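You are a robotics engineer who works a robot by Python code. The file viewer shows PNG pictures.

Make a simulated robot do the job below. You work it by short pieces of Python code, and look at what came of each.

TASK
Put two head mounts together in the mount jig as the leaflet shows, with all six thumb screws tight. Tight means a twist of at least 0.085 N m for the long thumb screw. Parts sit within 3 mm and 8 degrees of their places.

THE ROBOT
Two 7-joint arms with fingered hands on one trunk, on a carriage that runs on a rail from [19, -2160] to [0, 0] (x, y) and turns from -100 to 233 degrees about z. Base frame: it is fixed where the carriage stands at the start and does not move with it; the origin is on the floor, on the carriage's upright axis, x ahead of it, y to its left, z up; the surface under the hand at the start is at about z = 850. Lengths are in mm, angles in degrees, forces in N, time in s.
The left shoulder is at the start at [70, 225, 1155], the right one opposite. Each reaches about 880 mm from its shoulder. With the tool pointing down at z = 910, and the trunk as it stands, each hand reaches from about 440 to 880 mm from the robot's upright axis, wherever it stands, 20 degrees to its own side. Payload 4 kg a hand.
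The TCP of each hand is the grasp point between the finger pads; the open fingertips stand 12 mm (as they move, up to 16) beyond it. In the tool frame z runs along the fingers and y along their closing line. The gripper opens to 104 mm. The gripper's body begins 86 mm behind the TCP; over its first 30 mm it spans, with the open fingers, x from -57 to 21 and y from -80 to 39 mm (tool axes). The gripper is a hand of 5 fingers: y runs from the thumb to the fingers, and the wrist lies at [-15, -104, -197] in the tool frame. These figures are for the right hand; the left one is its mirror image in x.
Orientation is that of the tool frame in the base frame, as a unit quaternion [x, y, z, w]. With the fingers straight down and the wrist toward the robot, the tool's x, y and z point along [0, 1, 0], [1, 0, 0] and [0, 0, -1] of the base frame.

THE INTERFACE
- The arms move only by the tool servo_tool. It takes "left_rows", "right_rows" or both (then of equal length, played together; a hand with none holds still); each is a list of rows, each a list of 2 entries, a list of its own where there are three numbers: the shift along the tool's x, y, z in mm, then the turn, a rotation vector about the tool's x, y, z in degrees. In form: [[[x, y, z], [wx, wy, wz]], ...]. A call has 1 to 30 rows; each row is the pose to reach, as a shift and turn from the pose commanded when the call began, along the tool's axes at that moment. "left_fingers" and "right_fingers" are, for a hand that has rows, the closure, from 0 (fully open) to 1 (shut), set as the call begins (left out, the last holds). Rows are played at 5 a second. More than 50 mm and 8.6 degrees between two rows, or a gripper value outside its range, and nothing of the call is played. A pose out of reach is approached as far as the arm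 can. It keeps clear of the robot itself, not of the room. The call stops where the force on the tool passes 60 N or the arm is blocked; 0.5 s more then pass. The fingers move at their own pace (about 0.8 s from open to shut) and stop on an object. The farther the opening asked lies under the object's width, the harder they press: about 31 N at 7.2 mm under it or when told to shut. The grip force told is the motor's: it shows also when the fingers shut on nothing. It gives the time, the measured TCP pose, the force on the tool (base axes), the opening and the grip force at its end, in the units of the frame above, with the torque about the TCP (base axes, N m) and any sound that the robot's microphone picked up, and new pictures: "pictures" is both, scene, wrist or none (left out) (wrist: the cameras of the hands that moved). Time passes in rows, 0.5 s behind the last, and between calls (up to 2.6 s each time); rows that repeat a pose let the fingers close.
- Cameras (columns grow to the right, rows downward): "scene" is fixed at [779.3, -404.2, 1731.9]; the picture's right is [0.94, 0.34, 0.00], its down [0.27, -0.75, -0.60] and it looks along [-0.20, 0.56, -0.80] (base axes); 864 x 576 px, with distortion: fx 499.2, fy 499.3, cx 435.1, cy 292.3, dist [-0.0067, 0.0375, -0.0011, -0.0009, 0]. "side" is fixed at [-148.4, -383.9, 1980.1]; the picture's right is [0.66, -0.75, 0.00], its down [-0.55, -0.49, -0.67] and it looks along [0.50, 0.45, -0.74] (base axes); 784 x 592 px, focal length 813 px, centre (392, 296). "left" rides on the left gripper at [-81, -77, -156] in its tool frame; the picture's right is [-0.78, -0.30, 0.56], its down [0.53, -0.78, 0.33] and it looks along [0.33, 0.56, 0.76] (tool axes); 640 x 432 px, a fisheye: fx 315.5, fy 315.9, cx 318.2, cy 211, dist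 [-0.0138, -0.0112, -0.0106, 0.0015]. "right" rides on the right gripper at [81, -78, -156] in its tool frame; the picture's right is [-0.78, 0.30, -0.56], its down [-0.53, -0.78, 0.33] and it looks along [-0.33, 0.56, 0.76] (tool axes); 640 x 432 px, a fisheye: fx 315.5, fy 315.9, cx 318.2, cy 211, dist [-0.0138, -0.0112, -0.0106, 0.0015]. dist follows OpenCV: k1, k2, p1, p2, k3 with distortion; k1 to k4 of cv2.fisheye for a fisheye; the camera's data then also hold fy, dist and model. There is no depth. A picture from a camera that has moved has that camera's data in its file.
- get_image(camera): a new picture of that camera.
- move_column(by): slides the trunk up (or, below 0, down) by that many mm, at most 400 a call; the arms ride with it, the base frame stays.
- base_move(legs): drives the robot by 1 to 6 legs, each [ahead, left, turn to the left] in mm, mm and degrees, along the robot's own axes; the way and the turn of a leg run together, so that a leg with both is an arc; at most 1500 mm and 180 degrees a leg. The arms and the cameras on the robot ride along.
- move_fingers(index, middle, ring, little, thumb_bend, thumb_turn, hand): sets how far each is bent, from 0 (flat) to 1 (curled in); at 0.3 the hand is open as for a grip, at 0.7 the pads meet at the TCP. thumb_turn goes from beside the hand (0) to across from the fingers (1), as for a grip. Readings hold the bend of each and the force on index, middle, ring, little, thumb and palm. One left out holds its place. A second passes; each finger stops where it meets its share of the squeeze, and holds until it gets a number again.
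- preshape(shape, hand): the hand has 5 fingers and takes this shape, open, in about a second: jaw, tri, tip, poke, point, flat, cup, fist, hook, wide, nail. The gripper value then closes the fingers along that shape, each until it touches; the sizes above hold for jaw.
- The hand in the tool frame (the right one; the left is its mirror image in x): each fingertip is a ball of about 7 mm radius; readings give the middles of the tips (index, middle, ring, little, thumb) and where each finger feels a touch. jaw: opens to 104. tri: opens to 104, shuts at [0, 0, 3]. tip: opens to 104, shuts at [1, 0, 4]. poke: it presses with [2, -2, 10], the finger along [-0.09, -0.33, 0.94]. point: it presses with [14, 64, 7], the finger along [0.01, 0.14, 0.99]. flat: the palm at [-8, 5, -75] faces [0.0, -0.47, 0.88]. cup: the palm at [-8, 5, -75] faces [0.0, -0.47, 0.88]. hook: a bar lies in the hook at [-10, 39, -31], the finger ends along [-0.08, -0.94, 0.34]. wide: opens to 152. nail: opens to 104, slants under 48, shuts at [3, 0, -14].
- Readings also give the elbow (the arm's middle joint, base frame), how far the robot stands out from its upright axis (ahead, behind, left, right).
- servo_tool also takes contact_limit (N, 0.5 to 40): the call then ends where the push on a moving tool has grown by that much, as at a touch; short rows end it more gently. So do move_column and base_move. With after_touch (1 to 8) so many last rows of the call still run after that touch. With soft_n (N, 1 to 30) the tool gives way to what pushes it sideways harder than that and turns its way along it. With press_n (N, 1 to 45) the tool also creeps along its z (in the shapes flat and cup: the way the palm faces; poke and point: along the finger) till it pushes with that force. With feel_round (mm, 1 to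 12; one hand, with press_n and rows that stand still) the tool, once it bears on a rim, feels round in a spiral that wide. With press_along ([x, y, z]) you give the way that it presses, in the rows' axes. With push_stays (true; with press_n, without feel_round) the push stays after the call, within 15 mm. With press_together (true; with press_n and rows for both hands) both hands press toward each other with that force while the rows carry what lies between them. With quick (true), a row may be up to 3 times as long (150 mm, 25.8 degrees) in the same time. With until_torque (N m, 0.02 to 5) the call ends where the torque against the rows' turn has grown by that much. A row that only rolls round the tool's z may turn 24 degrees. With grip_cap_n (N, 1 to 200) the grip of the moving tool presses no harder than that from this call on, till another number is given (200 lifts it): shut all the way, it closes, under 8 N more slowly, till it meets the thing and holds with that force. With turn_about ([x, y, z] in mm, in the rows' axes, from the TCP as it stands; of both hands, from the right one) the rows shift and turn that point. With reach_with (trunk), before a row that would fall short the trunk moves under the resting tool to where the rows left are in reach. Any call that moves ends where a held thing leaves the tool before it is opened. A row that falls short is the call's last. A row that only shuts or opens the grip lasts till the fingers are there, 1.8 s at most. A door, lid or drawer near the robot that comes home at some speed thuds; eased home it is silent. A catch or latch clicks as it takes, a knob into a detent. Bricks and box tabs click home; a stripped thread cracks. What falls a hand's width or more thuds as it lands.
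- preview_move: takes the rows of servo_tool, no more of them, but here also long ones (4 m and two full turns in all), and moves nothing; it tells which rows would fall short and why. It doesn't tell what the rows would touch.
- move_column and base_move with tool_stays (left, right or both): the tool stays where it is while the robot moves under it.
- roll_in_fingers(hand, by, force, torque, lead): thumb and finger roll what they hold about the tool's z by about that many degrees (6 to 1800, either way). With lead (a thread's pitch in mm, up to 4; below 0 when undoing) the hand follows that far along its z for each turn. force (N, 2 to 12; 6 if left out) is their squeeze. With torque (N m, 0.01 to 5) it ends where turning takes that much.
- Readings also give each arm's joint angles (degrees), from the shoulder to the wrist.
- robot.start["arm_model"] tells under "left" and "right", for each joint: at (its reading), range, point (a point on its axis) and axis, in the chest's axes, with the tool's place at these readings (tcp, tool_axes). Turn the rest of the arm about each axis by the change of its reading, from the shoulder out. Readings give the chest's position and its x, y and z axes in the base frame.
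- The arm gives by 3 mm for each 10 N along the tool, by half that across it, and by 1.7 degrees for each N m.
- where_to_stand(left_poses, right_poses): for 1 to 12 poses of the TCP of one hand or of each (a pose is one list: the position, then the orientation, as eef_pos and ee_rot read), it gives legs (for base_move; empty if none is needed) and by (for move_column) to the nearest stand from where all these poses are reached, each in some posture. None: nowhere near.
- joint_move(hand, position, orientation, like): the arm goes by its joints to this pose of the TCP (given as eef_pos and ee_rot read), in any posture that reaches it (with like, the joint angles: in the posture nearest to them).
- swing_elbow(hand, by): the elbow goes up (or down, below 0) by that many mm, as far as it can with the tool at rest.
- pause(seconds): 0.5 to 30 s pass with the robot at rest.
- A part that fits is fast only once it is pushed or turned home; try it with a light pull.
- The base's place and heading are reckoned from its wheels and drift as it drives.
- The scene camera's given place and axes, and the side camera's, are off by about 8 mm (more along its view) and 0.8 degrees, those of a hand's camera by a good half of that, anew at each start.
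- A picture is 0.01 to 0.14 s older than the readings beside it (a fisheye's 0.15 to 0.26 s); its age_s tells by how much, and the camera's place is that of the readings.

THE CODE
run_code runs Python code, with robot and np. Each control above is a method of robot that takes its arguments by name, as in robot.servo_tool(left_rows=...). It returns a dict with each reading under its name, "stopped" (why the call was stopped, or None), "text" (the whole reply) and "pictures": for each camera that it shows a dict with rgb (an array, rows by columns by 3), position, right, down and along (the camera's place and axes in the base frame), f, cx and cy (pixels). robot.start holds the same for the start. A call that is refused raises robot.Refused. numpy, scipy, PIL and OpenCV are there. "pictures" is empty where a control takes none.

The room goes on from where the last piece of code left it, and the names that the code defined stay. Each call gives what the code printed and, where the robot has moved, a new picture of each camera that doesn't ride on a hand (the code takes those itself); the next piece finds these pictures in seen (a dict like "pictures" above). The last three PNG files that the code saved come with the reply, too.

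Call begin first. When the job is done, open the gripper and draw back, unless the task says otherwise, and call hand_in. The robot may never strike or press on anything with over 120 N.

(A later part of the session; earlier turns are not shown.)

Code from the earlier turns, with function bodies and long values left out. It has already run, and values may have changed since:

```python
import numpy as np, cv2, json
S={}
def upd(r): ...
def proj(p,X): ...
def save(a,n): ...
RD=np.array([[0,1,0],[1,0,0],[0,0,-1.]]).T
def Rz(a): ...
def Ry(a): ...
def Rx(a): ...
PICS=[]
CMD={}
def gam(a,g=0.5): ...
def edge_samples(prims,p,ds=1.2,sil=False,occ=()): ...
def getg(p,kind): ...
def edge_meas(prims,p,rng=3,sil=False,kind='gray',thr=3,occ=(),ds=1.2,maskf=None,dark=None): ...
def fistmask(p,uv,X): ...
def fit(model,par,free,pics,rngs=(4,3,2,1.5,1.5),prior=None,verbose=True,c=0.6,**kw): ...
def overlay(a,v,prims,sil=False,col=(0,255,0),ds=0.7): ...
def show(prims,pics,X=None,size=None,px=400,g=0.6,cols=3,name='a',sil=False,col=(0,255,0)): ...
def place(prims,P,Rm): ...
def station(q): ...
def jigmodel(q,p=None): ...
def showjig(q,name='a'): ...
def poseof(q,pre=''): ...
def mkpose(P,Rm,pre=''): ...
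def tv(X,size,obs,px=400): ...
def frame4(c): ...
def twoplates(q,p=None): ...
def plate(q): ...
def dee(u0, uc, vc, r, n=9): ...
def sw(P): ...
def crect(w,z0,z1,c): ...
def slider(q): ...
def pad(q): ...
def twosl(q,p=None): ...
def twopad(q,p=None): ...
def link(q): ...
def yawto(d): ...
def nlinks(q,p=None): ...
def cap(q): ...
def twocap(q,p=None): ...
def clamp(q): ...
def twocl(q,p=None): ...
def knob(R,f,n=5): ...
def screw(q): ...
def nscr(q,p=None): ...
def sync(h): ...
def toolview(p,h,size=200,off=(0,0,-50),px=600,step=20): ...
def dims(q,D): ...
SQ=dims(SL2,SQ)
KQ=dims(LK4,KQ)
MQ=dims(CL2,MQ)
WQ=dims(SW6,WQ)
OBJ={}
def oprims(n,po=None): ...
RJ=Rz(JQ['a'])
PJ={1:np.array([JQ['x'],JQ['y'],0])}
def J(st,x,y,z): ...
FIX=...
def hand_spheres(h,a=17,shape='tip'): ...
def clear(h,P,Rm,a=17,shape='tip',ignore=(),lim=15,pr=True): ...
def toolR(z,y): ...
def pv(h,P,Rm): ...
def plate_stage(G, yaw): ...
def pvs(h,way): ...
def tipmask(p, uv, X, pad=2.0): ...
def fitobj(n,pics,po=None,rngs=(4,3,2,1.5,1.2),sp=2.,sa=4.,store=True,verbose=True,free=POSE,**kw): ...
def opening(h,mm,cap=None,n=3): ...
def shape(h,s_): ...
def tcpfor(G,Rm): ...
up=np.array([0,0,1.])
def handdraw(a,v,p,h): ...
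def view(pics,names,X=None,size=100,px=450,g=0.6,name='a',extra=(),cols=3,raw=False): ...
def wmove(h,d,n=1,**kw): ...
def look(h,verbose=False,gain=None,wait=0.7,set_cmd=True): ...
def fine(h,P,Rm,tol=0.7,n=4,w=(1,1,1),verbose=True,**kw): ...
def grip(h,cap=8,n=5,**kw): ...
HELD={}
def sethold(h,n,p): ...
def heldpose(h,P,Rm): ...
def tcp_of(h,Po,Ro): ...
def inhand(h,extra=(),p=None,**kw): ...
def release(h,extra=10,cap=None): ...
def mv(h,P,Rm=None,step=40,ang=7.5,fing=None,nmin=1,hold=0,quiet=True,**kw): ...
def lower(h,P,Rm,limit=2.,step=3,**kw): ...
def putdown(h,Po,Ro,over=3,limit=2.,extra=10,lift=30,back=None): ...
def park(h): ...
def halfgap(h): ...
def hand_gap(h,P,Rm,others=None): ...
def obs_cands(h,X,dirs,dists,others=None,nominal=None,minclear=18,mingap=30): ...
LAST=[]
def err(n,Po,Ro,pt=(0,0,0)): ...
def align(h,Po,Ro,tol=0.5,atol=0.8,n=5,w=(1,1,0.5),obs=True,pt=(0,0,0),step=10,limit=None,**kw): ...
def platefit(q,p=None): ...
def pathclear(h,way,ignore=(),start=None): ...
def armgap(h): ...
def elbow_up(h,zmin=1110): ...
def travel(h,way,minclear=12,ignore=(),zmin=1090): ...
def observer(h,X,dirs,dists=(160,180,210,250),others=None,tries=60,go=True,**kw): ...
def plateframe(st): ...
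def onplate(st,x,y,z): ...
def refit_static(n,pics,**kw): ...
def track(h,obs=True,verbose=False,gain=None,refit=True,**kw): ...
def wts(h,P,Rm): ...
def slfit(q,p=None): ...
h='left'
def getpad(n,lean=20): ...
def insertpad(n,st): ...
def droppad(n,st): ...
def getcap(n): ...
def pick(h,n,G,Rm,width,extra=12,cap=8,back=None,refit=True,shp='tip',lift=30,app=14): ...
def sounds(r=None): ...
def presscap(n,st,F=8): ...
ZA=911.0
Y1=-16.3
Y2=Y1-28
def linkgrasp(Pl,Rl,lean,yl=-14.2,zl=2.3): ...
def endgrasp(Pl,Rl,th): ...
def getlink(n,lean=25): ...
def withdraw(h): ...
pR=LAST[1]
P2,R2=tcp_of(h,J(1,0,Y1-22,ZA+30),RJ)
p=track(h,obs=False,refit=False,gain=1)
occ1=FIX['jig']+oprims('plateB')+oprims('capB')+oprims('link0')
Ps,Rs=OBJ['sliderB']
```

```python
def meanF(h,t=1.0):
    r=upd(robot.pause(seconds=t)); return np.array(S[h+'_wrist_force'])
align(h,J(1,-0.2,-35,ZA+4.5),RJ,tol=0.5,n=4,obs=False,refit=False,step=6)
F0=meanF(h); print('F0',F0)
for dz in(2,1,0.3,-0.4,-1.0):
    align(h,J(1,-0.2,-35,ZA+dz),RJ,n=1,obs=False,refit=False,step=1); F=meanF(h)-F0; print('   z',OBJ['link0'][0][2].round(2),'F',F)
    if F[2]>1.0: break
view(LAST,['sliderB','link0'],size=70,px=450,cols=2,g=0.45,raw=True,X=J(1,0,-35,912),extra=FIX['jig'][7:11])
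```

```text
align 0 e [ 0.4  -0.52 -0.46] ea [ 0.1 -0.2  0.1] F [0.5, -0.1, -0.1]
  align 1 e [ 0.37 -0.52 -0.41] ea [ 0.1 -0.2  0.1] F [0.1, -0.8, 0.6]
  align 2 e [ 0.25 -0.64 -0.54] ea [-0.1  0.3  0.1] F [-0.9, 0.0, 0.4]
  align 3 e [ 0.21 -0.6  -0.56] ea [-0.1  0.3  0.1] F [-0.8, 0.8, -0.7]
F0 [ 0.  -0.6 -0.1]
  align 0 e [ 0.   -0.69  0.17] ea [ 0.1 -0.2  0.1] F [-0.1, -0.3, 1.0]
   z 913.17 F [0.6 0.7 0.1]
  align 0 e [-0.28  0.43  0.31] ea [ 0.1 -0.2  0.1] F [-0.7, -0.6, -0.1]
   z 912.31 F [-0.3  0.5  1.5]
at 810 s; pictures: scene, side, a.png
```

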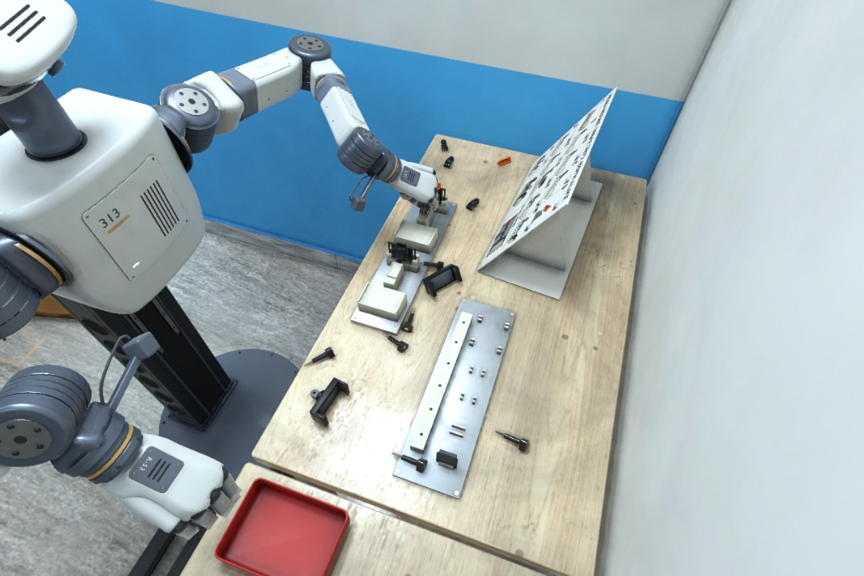

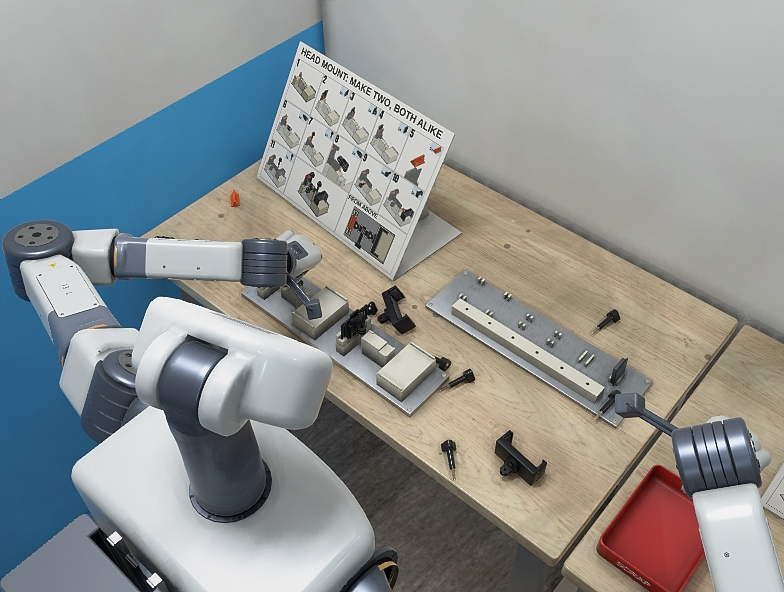

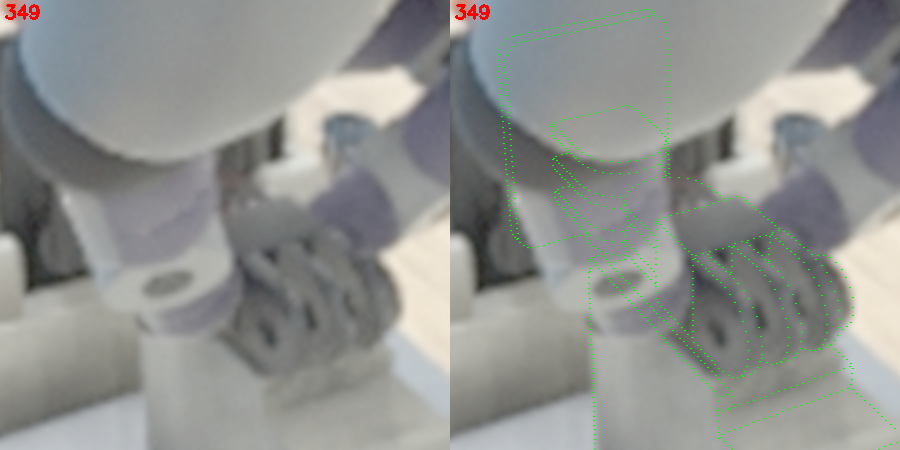

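```python
def meanF(h,n=4,t=1.0):
    Fs=[]
    for i in range(n): upd(robot.pause(seconds=t)); Fs.append(S[h+'_wrist_force'])
    return np.mean(Fs,0),np.std(Fs,0)
print(meanF(h,6),meanF(h,2,5.0))
for dz in(0.3,-0.5):
    align(h,J(1,-0.2,-35,ZA+dz),RJ,n=1,obs=False,refit=False,step=1); F=meanF(h,2,3.); print('   z',OBJ['link0'][0][2].round(2),'F',F,S['left_finger forces'])
    fitobj('link0',LAST,store=False,rngs=(1.5,1.2),sp=.7,sa=2,free=['z','rx','x'])
    if F[0][2]>2.0: break
print([l for l in S['text'].split('\n') if 'touch' in l])
```

```text
(array([ 0.2  , -0.25 , -0.333]), array([0.115, 0.486, 0.17 ])) (array([-0.15, -0.55,  0.2 ]), array([0.15, 0.25, 0.3 ]))
  align 0 e [-0.35  0.16  0.32] ea [ 0.   0.1 -0.2] F [1.3, 0.1, 0.2]
   z 911.62 F (array([-0.3,  0. ,  0.7]), array([0.6, 0.3, 0.2])) [6.3, 0.1, 0.0, 0.1, 6.2, 0.0]
  fit link0 n 61 med 0.24 d [0.19 0.   0.36] da [0.2 0.  0. ] sd [0.21 0.81 0.18]
  align 0 e [0.51 0.27 0.79] ea [ 0.   0.1 -0.2] F [-1.1, 0.4, 1.5]
   z 911.29 F (array([ 0.1 , -0.15,  1.85]), array([0.1 , 0.25, 0.55])) [6.2, 0.0, 0.1, 0.0, 6.4, 0.0]
  fit link0 n 57 med 0.31 d [ 0.06 -0.    0.5 ] da [-0.  0.  0.] sd [0.24 0.96 0.18]
['left_touch: [[-1.2, 7.8, 1.9], -, -, -, [-0.5, -6.8, 2.6]]']
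at 840 s; pictures: scene, side
```

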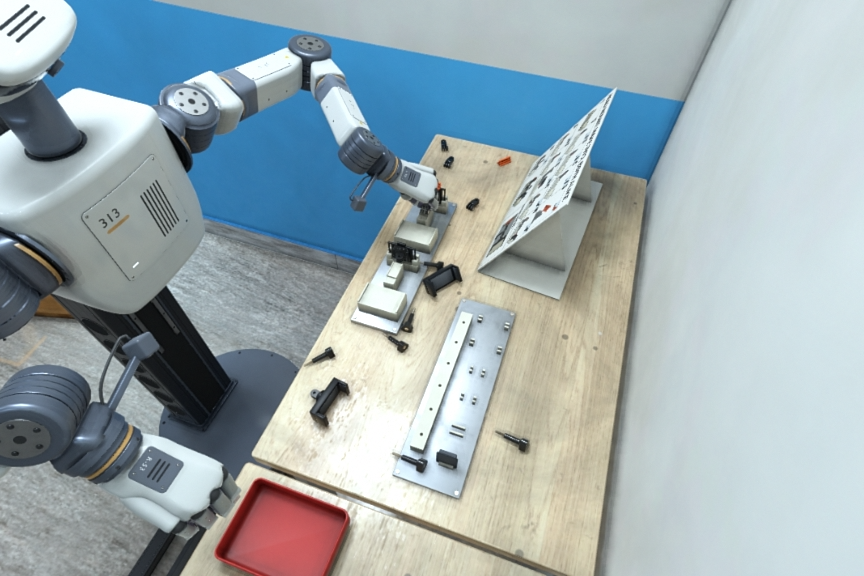

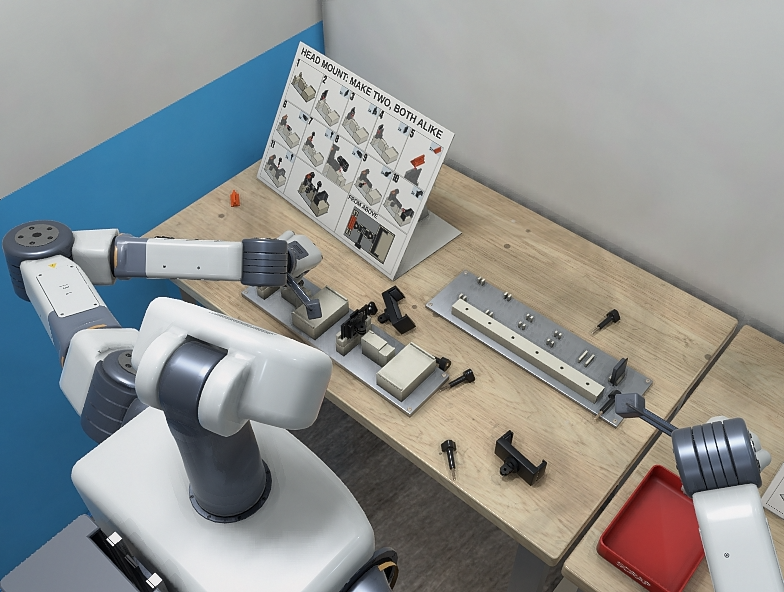

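```python
for y in(-29,-23,-18.3):
    ok=align(h,J(1,-0.3,y,911.3),RJ,n=1,obs=False,refit=False,step=1,limit=3)
    if not ok: break
print(meanF(h,2,2.)); fitobj('link0',LAST,store=False,rngs=(1.5,1.2),sp=.7,sa=2,free=['z','rx','x','rz'])
view(LAST,['sliderB','link0'],size=70,px=450,cols=2,g=0.45,raw=True,X=J(1,0,-28,912))
```

```text
align 0 e [ 0.23 -0.21  0.29] ea [ 0.   0.1 -0.2] F [0.1, -0.1, -0.3]
  align 0 e [-0.72 -0.24  0.33] ea [0.  0.  0.2] F [1.3, -0.7, 1.0]
  align 0 e [-0.66 -0.67 -0.14] ea [0.  0.  0.2] F [2.0, -1.1, 1.8]
(array([ 1.6 , -1.75,  2.  ]), array([0.5 , 0.05, 0.7 ]))
  fit link0 n 50 med 0.28 d [-0.65  0.   -0.49] da [-0.2  0.  -0. ] sd [0.26 0.99 0.3  1.13]
at 851 s; pictures: scene, side, a.png
```

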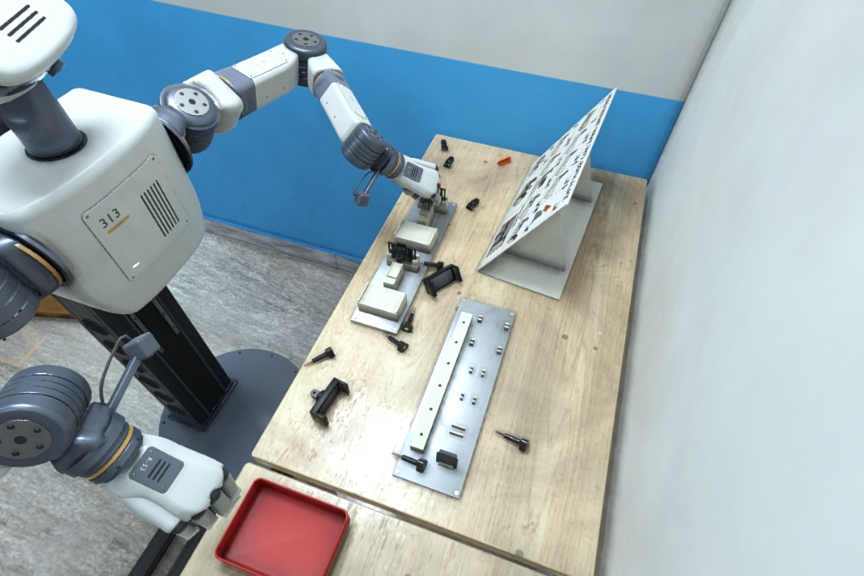

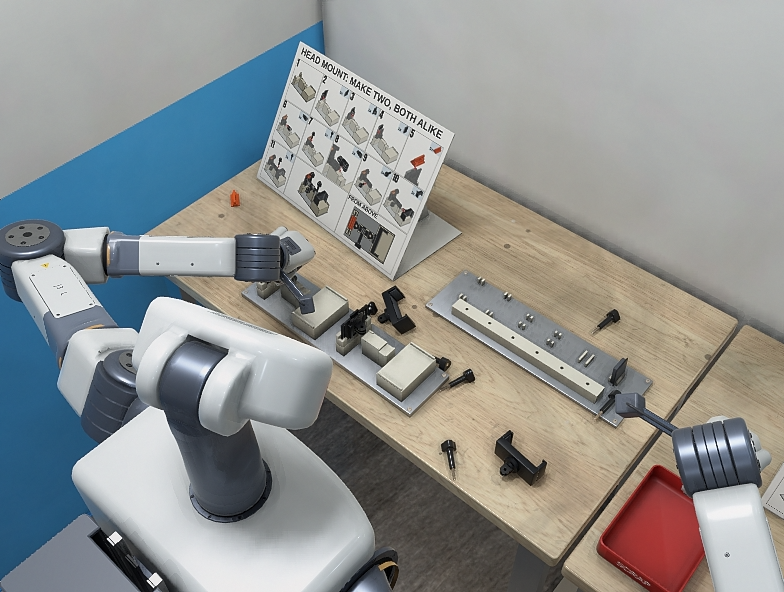

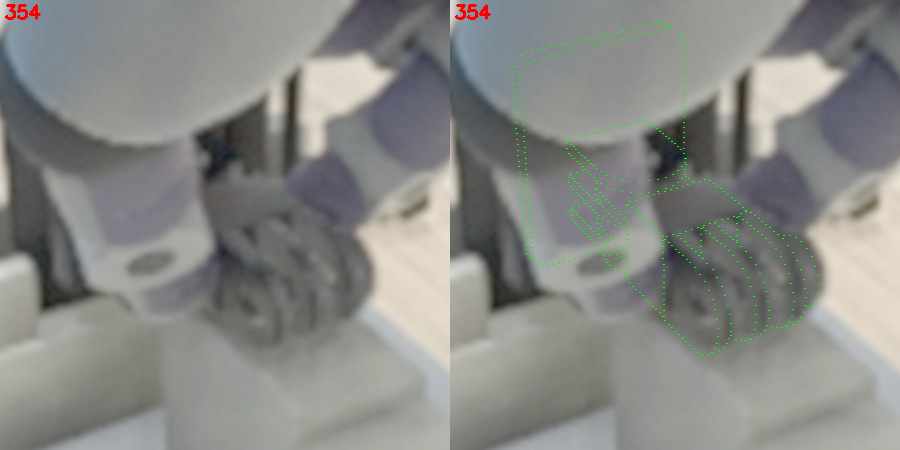

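```python
p=track(h,obs=False,refit=False,gain=None)
view([p],['link0','sliderB'],X=J(1,0,-20,911),size=70,px=600,cols=2,g=0.45,raw=True)
print(RJ.T@(OBJ['link0'][0]-PJ[1]),S['left_wrist_force'])
```

```text
[ -0.681 -18.182 910.947] [1.7, -0.8, 0.3]
at 852 s; pictures: scene, side, a.png
```

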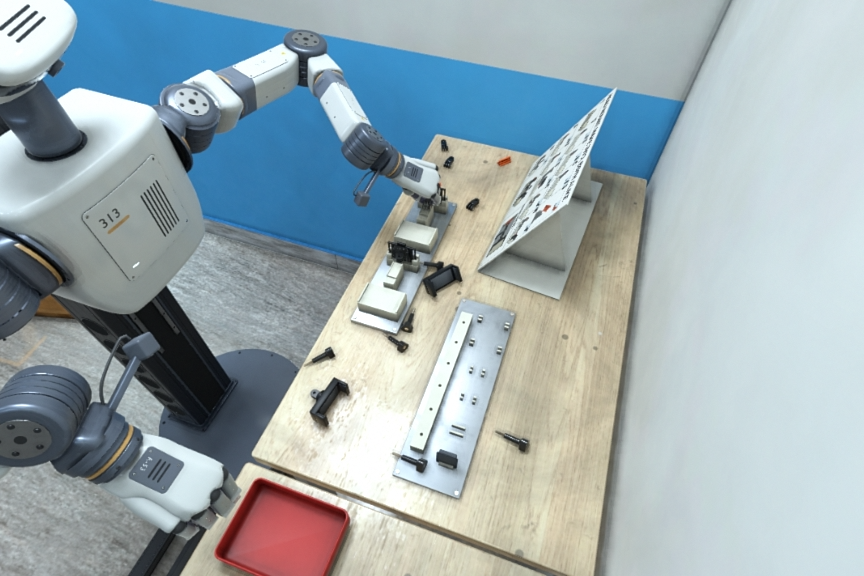

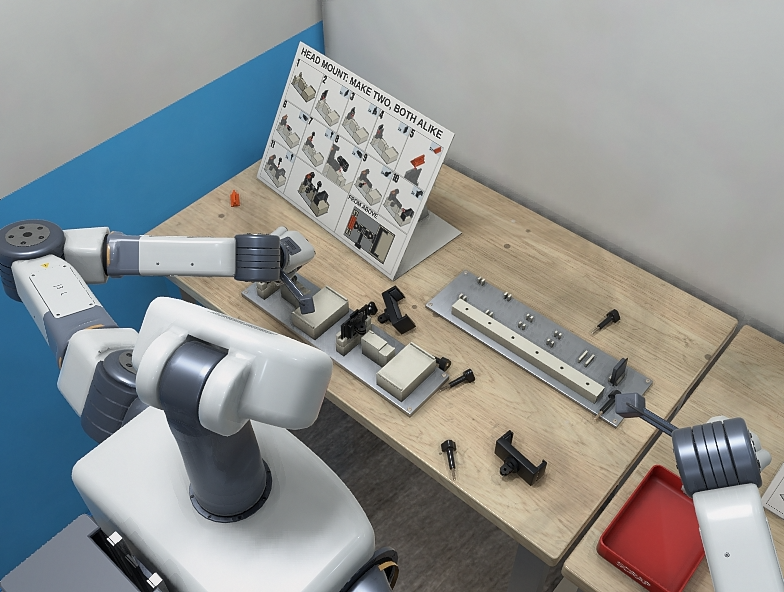

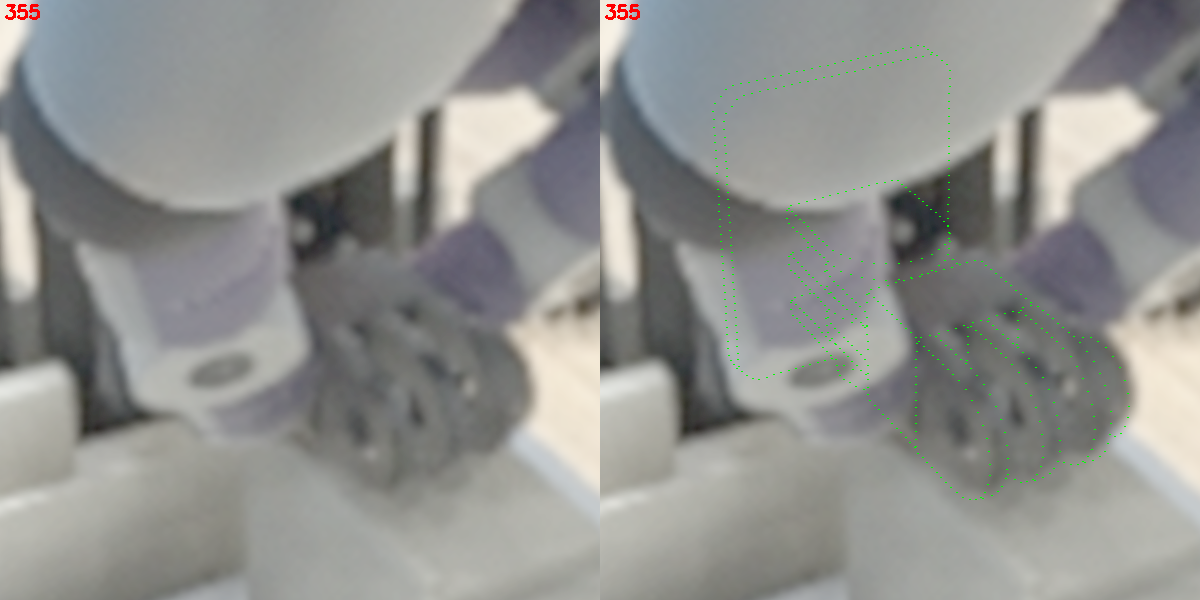

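```python
Po=J(1,0,-16.3,911.4); Ro=RJ
ok=align(h,Po,Ro,tol=0.5,n=2,obs=False,refit=False,limit=2,step=1)
print(ok,RJ.T@(OBJ['link0'][0]-PJ[1]),S['left_wrist_force'],S['left_finger forces'])
p=LAST[0]; view([p],['link0'],X=J(1,0,-25,911),size=60,px=600,cols=2,g=0.45,raw=True)
```

```text
align 0 e [ 0.    0.19 -0.37] ea [ 0.   0.1 -0.3] F [0.1, -0.6, -0.3]
True [  0.001 -16.107 911.032] [0.1, -0.6, -0.3] [6.4, 0.0, 0.0, 0.1, 6.5, 0.0]
at 853 s; pictures: scene, side, a.png
```

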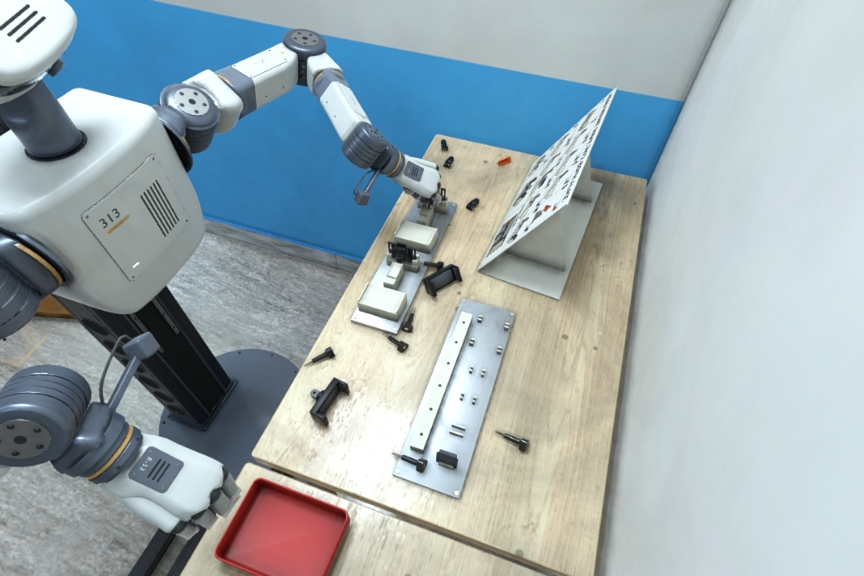

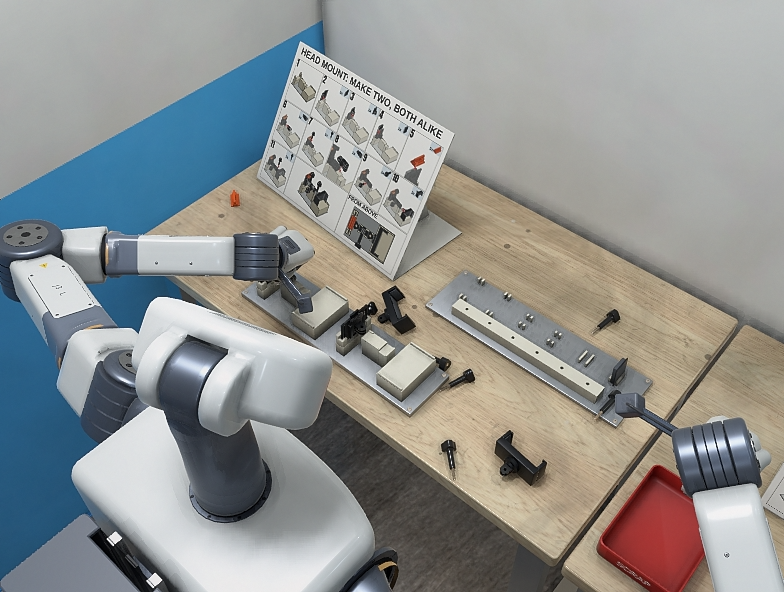

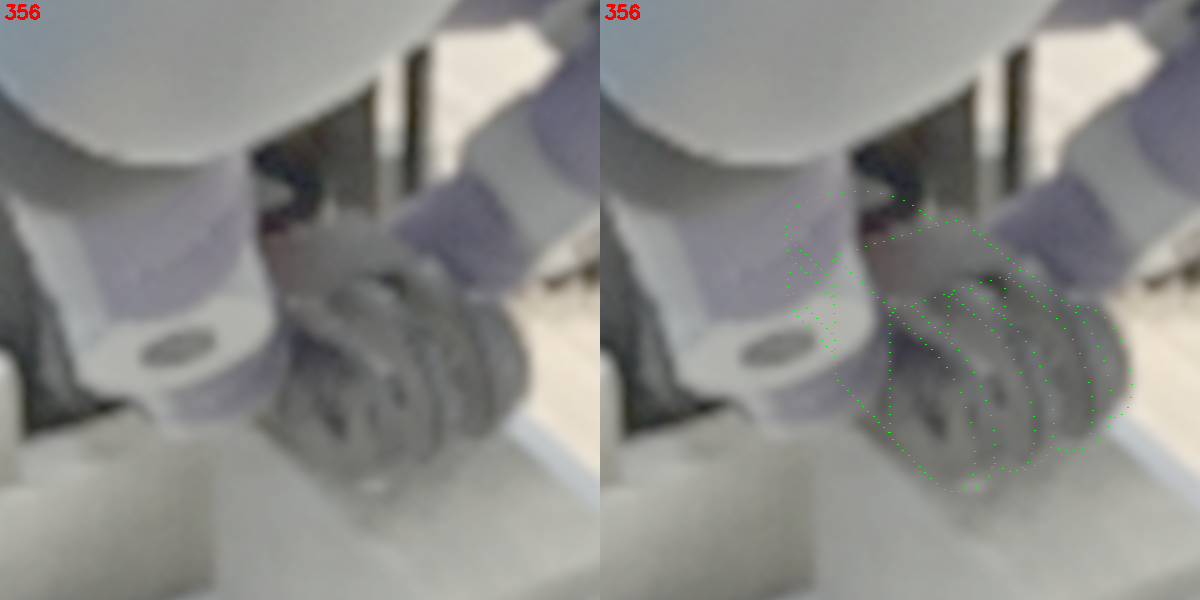

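```python
release(h,8); P,Rm=CMD[h]
print(Rm[:,2]); mv(h,P-25*Rm[:,2]+[0,-3,0],Rm,step=6,contact_limit=4); wmove(h,[0,-10,40],2); opening(h,45)
p1=look(h,gain=1)
X=J(1,0,-17,919)
way=observer(h,X,[[0,-0.12,1],[0,-0.2,1]],dists=(170,190,220))
p2=look(h)
fitobj('link0',[p1,p2],sp=1,sa=1.5,occ=FIX['jig']); print(RJ.T@(OBJ['link0'][0]-PJ[1]))
view([p1,p2],['link0','sliderB'],X=J(1,0,-22,915),size=70,px=550,cols=2,g=0.45,raw=True)
```

```text
[ 0.016  0.453 -0.891]
  observer left try 0 dist 170 P [542. 506. 919.] z [-0.11 -0.01 -0.99] y [ 0.99  0.07 -0.11] gap 632
  elbow [138.2, 555.0, 1133.8] (125, 'capB')
  fit link0 n 240 med 0.28 d [-0.28 -0.22  0.36] da [-0.9  0.9  0.2] sd [0.1  0.12 0.31 1.02 0.72 0.35]
[ -0.338 -16.331 911.194]
at 864 s; pictures: scene, side, a.png
```

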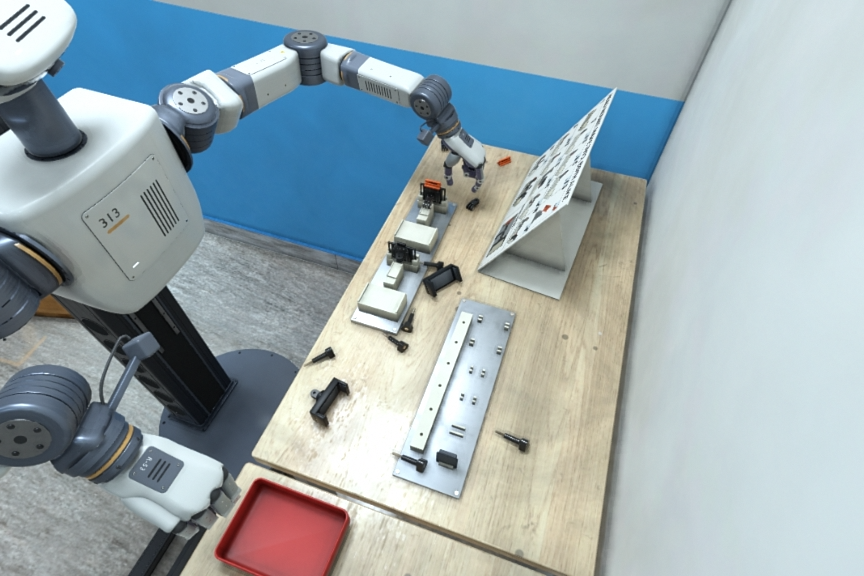

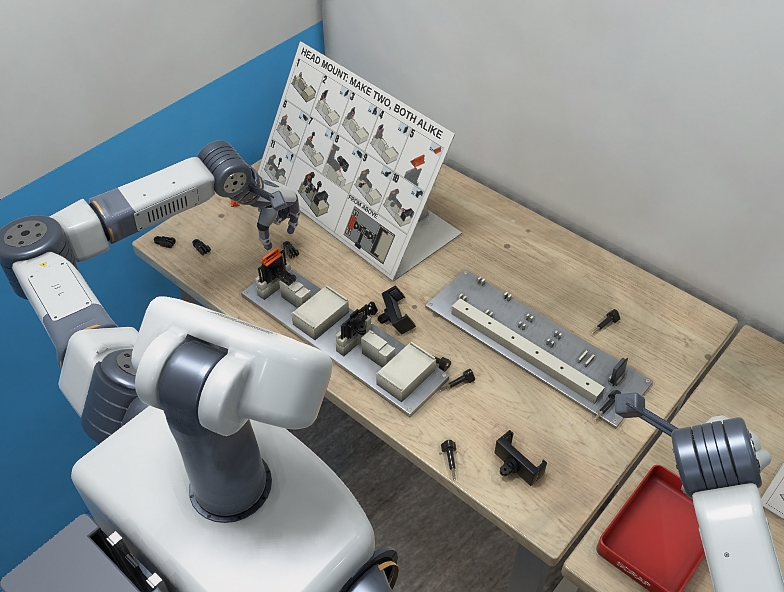

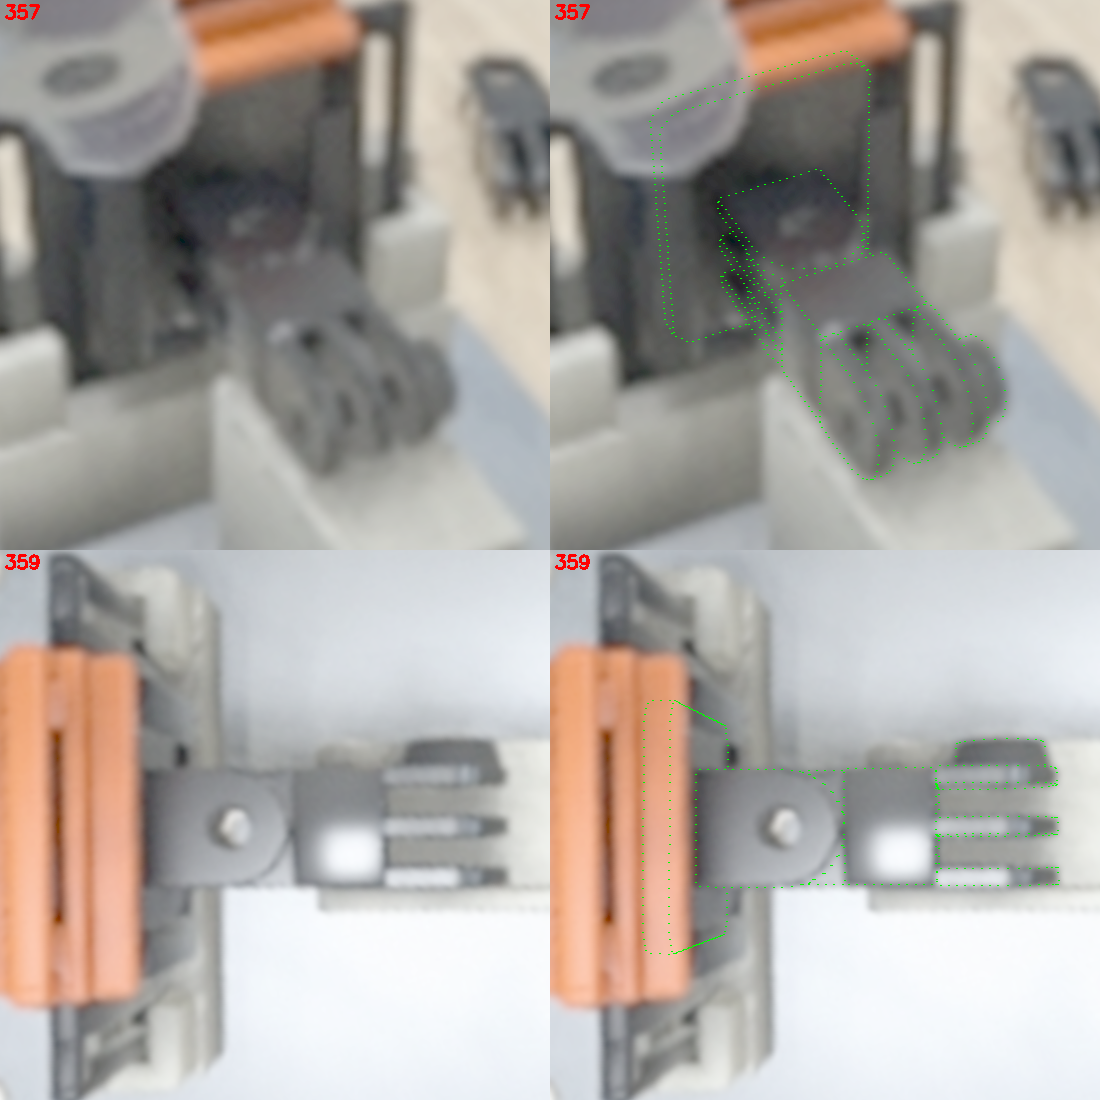

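```python
def topview(p,X,size=24,px=600,g=0.8):
    # orthorectified onto horizontal plane z=X[2], jig axes: right=-y, up=+x
    u=(np.arange(px)-px/2)*size/px; uu,vv=np.meshgrid(u,u)
    W=np.array(X)+(-uu.ravel())[:,None]*RJ[:,1]+(-vv.ravel())[:,None]*RJ[:,0]
    q=proj(p,W).reshape(px,px,2).astype(np.float32); a=gam(cv2.remap(p['rgb'],q[...,0],q[...,1],cv2.INTER_LANCZOS4),g).copy()
    for k in range(-int(size//2),int(size//2)+1):
        c=int(px/2+k*px/size); L=14 if k%5==0 else 6
        cv2.line(a,(c,0),(c,L),(255,0,0),1); cv2.line(a,(0,c),(L,c),(255,0,0),1)
    cv2.drawMarker(a,(px//2,px//2),(0,255,0),cv2.MARKER_CROSS,14,1)
    return a
X=J(1,0,-17,919.3); print(RJ.T@(p2['position']-X))
a=topview(p2,X); cv2.circle(a,(300,300),int(2.6*25),(0,255,0),1); cv2.circle(a,(300,300),int(7.5*25),(0,255,0),1)
save(a,'a'); print(SQ,KQ,WQ,MQ)
```

```text
[ -2.797 -21.277 168.698]
{'w': 14.701218439562977, 'h': 38.4, 'c': 2.1339656961744833, 't': 3.05, 'pz': 15.600633592677225, 'pp': 6.35, 'pt': 1.05, 'hy': 14.5, 'r': 7.35, 'nr': 6.3, 'nh': 3.163589530026794} {'bw': 7.209640465601072, 'bh': 7.13855959848836, 'b0': 8.522478492660182, 'b1': 19.921697184036926, 'pp': 6.347053630117276, 'pt': 1.0455672857157907, 'r': 7.220866250891943, 'L': 27.997045802686802, 'nr': 5.678401906325625, 'nh': 3.396070404581387} {'tr': 2.507947510164718, 'tl': 18.373156548265676, 'sr': 4.6525078168507195, 'k0': 31.73764272379542, 'k1': 43.18132605133082, 'kr': 12.4577731160604, 'kf': 8.892466198841573} {'w': 39.03341713816547, 'y1': 19.734853333593843, 'y2': 32.51037591456867, 'y3': 50.02642686544794, 'hh': 17.86866322227204, 'wi': 33.52047093223283, 'dr': 13.505049595928048, 'd0': 12.733419721039702, 'nr': 8.12661517029996, 'n0': 8.56915346735578, 'dz': 0.09559156027601151, 'pp': 6.35, 'pt': 1.1,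 'r': 7.290707200051424}
at 864 s; pictures: a.png
```

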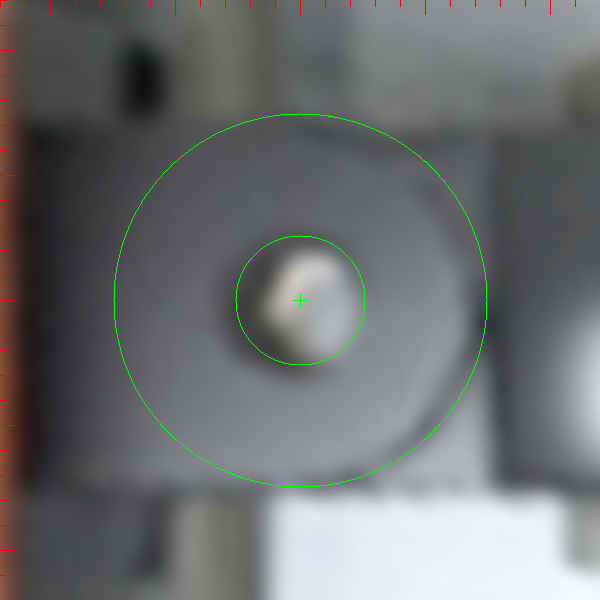

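```python
def screwgrasp(hh,Ps,Rs,alpha,side,zg=21):
    # alpha: angle between the screw axis (tip->knob) and tool -z ; side=+1 knob toward little finger side, -1 toward index side
    a=Rs[:,2]; u=up-a*(a@up); u/=np.linalg.norm(u); al=np.radians(alpha)
    mz=a*np.cos(al)+u*np.sin(al); little=side*(a*np.sin(al)-u*np.cos(al))
    x=little*(1 if hh=='left' else -1); z=-mz; Rm=np.stack([x,np.cross(z,x),z],1)
    return Ps+a*zg,Rm
def ptxt(t): return t if t=='ok' else t[:150]
wmove(h,[0,0,110]); mv(h,[540,400,1050],RD); look(h,gain=1)
for n in ['screw0','screw1','screw2','screw3','screw4','screw5']:
    for side in(1,-1):
        for al in(45,55,65,80):
            G,Rm=screwgrasp('left',*OBJ[n],al,side); Pg=tcpfor(G,Rm); yaw=np.degrees(np.arctan2(Rm[1,1],Rm[0,1]))
            if not -140<yaw<65: continue
            t=pvs('left',[(Pg+[0,0,150],Rm),(Pg,Rm)]); c=clear('left',Pg,Rm,18,ignore=[n],lim=6,pr=False)
            print(n,side,al,'yaw %.0f'%yaw,ptxt(t),c)
X=J(1,-0.3,-16.6,919.3+10+21)
for al in(35,45,55,65,80):
  for yaw in (0,-15,15):
    Rm=Rz(yaw)@Rx(al)@RD; Pg=tcpfor(X,Rm); print(al,yaw,ptxt(pvs('left',[(Pg+[0,0,60],Rm),(Pg,Rm)])),clear('left',Pg,Rm,14,lim=15,pr=False))
```

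```text
screw0 1 45 yaw -70 (3 rows) left hand would fall short: row 3 (row 3: joint 5, 6 at its end (1 is at the shoulder); short by 57.0 mm and 0.0 degrees; the last pose is in [(-17.2, 'leaflet', 'wrist'), (-14.4, 'clampA', 'index'), (-5.3, 'table', 'little'), (1.2, 'jig', 'thumbtip')]
screw0 1 55 yaw -70 ok [(-12.3, 'clampA', 'middle'), (1.2, 'jig', 'thumbtip'), (5.1, 'leaflet', 'palm')]
screw0 1 65 yaw -70 ok [(-11.1, 'clampA', 'middle'), (1.1, 'jig', 'thumbtip')]
screw0 1 80 yaw -70 ok [(-5.8, 'clampA', 'ring'), (1.0, 'jig', 'thumbtip')]
screw1 -1 45 yaw 5 ok [(-10.2, 'jig', 'thumb'), (-0.5, 'table', 'indextip')]
screw1 -1 55 yaw 5 ok [(-12.9, 'jig', 'thumb'), (-0.6, 'table', 'indextip')]
screw1 -1 65 yaw 5 ok [(-15.9, 'jig', 'thumb'), (-0.6, 'table', 'indextip')]
screw1 -1 80 yaw 5 ok [(-17.0, 'jig', 'thumb'), (-0.6, 'table', 'indextip')]
screw2 1 45 yaw -110 ok [(-0.3, 'table', 'indextip'), (3.8, 'screw1', 'thumb')]
screw2 1 55 yaw -110 ok [(-0.3, 'table', 'indextip'), (2.8, 'screw1', 'thumb')]
screw2 1 65 yaw -110 ok [(-0.3, 'table', 'indextip'), (1.8, 'screw1', 'thumb')]
screw2 1 80 yaw -110 ok [(-0.4, 'table', 'indextip'), (-0.1, 'screw1', 'thumb')]
screw3 1 45 yaw -41 ok [(-1.0, 'table', 'indextip')]
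screw3 1 55 yaw -41 ok [(-1.0, 'table', 'indextip')]
screw3 1 65 yaw -41 ok [(-1.0, 'table', 'indextip')]
screw3 1 80 yaw -41 ok [(-1.1, 'table', 'indextip')]
screw4 1 45 yaw -94 (4 rows) left hand would fall short: row 3, 4 (row 3: the arm is stretched; short by 128.0 mm and 23.0 degrees; no clear posture reaches the last pose [(-11.6, 'rack', 'thumb'), (2.5, 'padB', 'thumb')]
screw4 1 55 yaw -94 (4 rows) left hand would fall short: row 3, 4 (row 3: the arm is stretched; short by 100.0 mm and 17.0 degrees; no clear posture reaches the last pose [(-11.7, 'rack', 'thumb'), (5.3, 'padB', 'thumb')]
screw4 1 65 yaw -94 (4 rows) left hand would fall short: row 3, 4 (row 3: the arm is stretched; short by 70.0 mm and 12.0 degrees; no clear posture reaches the last pose  [(-11.8, 'rack', 'thumb')]
screw4 1 80 yaw -94 (4 rows) left hand would fall short: row 3, 4 (row 3: the arm is stretched; short by 19.0 mm and 3.0 degrees; no clear posture reaches the last pose f [(-12.0, 'rack', 'thumb')]
screw5 1 45 yaw -100 (4 rows) left hand would fall short: row 2, 3, 4 (row 2: the arm is stretched; short by 55.0 mm and 11.0 degrees; no clear posture reaches the last po [(-34.6, 'wall', 'wrist'), (-0.6, 'table', 'indextip')]
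screw5 1 55 yaw -100 (4 rows) left hand would fall short: row 2, 3, 4 (row 2: the arm is stretched; short by 35.0 mm and 6.0 degrees; no clear posture reaches the last pos [(-6.5, 'wall', 'wrist'), (-0.6, 'table', 'indextip')]
screw5 1 65 yaw -100 (4 rows) left hand would fall short: row 2, 3, 4 (row 2: the arm is stretched; short by 12.0 mm and 2.0 degrees; no clear posture reaches the last pos [(-0.6, 'table', 'indextip')]
screw5 1 80 yaw -100 (4 rows) left hand would fall short: row 3, 4 (row 3: the arm is stretched; short by 149.0 mm and 28.0 degrees; no clear posture reaches the last pose [(-0.7, 'table', 'indextip')]
35 0 ok [(2.7, 'capB', 'indextip'), (7.3, 'plateB', 'thumbtip'), (8.2, 'sliderB', 'indextip'), (10.8, 'padA', 'indextip')]
35 -15 ok [(1.3, 'capB', 'thumbtip'), (3.4, 'plateB', 'thumbtip'), (8.2, 'sliderB', 'indextip'), (8.8, 'padA', 'thumbtip')]
35 15 ok [(1.0, 'capB', 'indextip'), (3.9, 'plateB', 'indextip'), (8.1, 'padA', 'indextip'), (8.3, 'sliderB', 'indextip')]
45 0 ok [(2.7, 'capB', 'indextip'), (7.4, 'plateB', 'thumbtip'), (8.3, 'sliderB', 'indextip'), (10.7, 'padA', 'indextip')]
45 -15 ok [(1.4, 'capB', 'thumbtip'), (3.5, 'plateB', 'thumbtip'), (8.3, 'sliderB', 'indextip'), (8.8, 'padA', 'thumbtip')]
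45 15 ok [(1.0, 'capB', 'indextip'), (3.8, 'plateB', 'indextip'), (8.1, 'padA', 'indextip'), (8.3, 'sliderB', 'indextip')]
55 0 ok [(2.8, 'capB', 'indextip'), (7.4, 'plateB', 'indextip'), (8.4, 'sliderB', 'indextip'), (10.7, 'padA', 'indextip')]
55 -15 ok [(1.4, 'capB', 'thumbtip'), (3.6, 'plateB', 'thumbtip'), (8.3, 'sliderB', 'indextip'), (8.7, 'padA', 'thumbtip')]
55 15 ok [(0.9, 'capB', 'indextip'), (3.8, 'plateB', 'indextip'), (8.2, 'padA', 'indextip'), (8.4, 'sliderB', 'indextip'), (8.5, 'plateA', 'cam')]
65 0 ok [(2.9, 'capB', 'indextip'), (7.4, 'plateB', 'indextip'), (8.4, 'sliderB', 'indextip'), (10.6, 'padA', 'indextip')]
65 -15 ok [(1.5, 'capB', 'thumbtip'), (3.6, 'plateB', 'thumbtip'), (8.4, 'sliderB', 'indextip'), (8.6, 'padA', 'thumbtip')]
65 15 ok [(-12.1, 'plateA', 'cam'), (-1.2, 'sliderA', 'cam'), (0.9, 'capB', 'indextip'), (3.8, 'plateB', 'indextip'), (8.3, 'padA', 'indextip'), (8.5, 'sliderB', 'indextip'), (10.9, 'jig', 'cam')]
80 0 ok [(3.0, 'capB', 'indextip'), (7.3, 'plateB', 'indextip'), (8.6, 'sliderB', 'indextip'), (10.6, 'padA', 'indextip'), (12.8, 'jig', 'cam'), (13.0, 'plateA', 'wrist')]
80 -15 ok [(1.5, 'capB', 'thumbtip'), (3.6, 'plateB', 'thumbtip'), (8.5, 'padA', 'thumbtip'), (8.5, 'sliderB', 'indextip')]
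80 15 ok [(-22.8, 'jig', 'cam'), (-17.6, 'plateA', 'cam'), (-2.3, 'sliderA', 'cam'), (0.9, 'capB', 'indextip'), (3.7, 'plateB', 'indextip'), (8.4, 'padA', 'indextip'), (8.6, 'sliderB', 'thumbtip')]
at 867 s; pictures: scene, side
```

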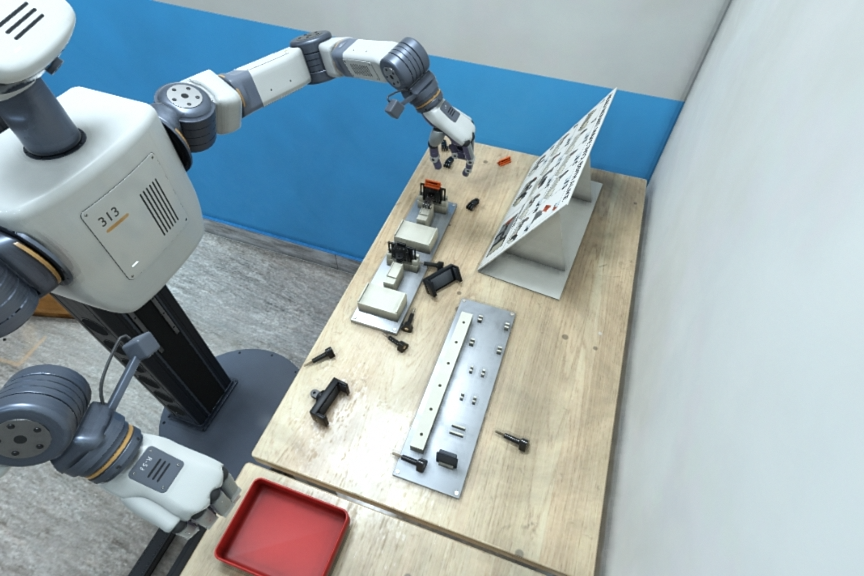

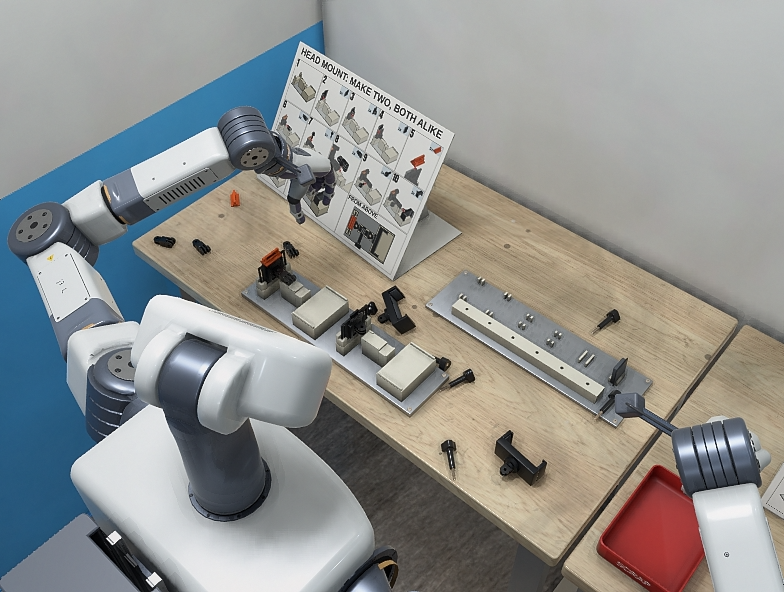

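```python
n='screw3'; G,Rm=screwgrasp('left',*OBJ[n],50,1,22); Pg=tcpfor(G+[0,0,0.9],Rm); print(G,Rm[:,2])
opening(h,22)
travel(h,[([520,200,1050],Rz(-30)@RD),(Pg+[0,0,150],Rm),(Pg+55*up,Rm)])
p1=look(h,gain=1); p2=fine(h,Pg+25*up,Rm,tol=1.0,n=2,step=15)
fitobj(n,[p1,p2],sp=1.0,sa=2.,free=['x','y','rz'])
view([p1,p2],[n],size=90,px=450,cols=2,g=0.6,raw=True); print(armgap(h),S['left_elbow'],OBJ[n])
```

```text
[417.661  -7.461 856.892] [-0.341 -0.386 -0.857]
  at [419.  -6. 916.] elbow [319.8, 452.9, 1107.9] clear (30.3, 'clampB', 'index') arm (87, 'plateA')
  fine 2 e [-0.41 -0.04  1.11] ea [ 0.25  0.34 -0.14] nm 398
  fit screw3 n 153 med 0.20 d [0.52 0.07 0.  ] da [0.  0.  0.9] sd [0.15 0.13 0.28]
(56, 'plateA') [318.1, 450.2, 1096.7] (array([403.942, -23.81 , 853.464]), array([[-0.089,  0.762,  0.642],
       [-0.129, -0.648,  0.751],
       [ 0.988, -0.016,  0.156]]))
at 879 s; pictures: scene, side, a.png
```

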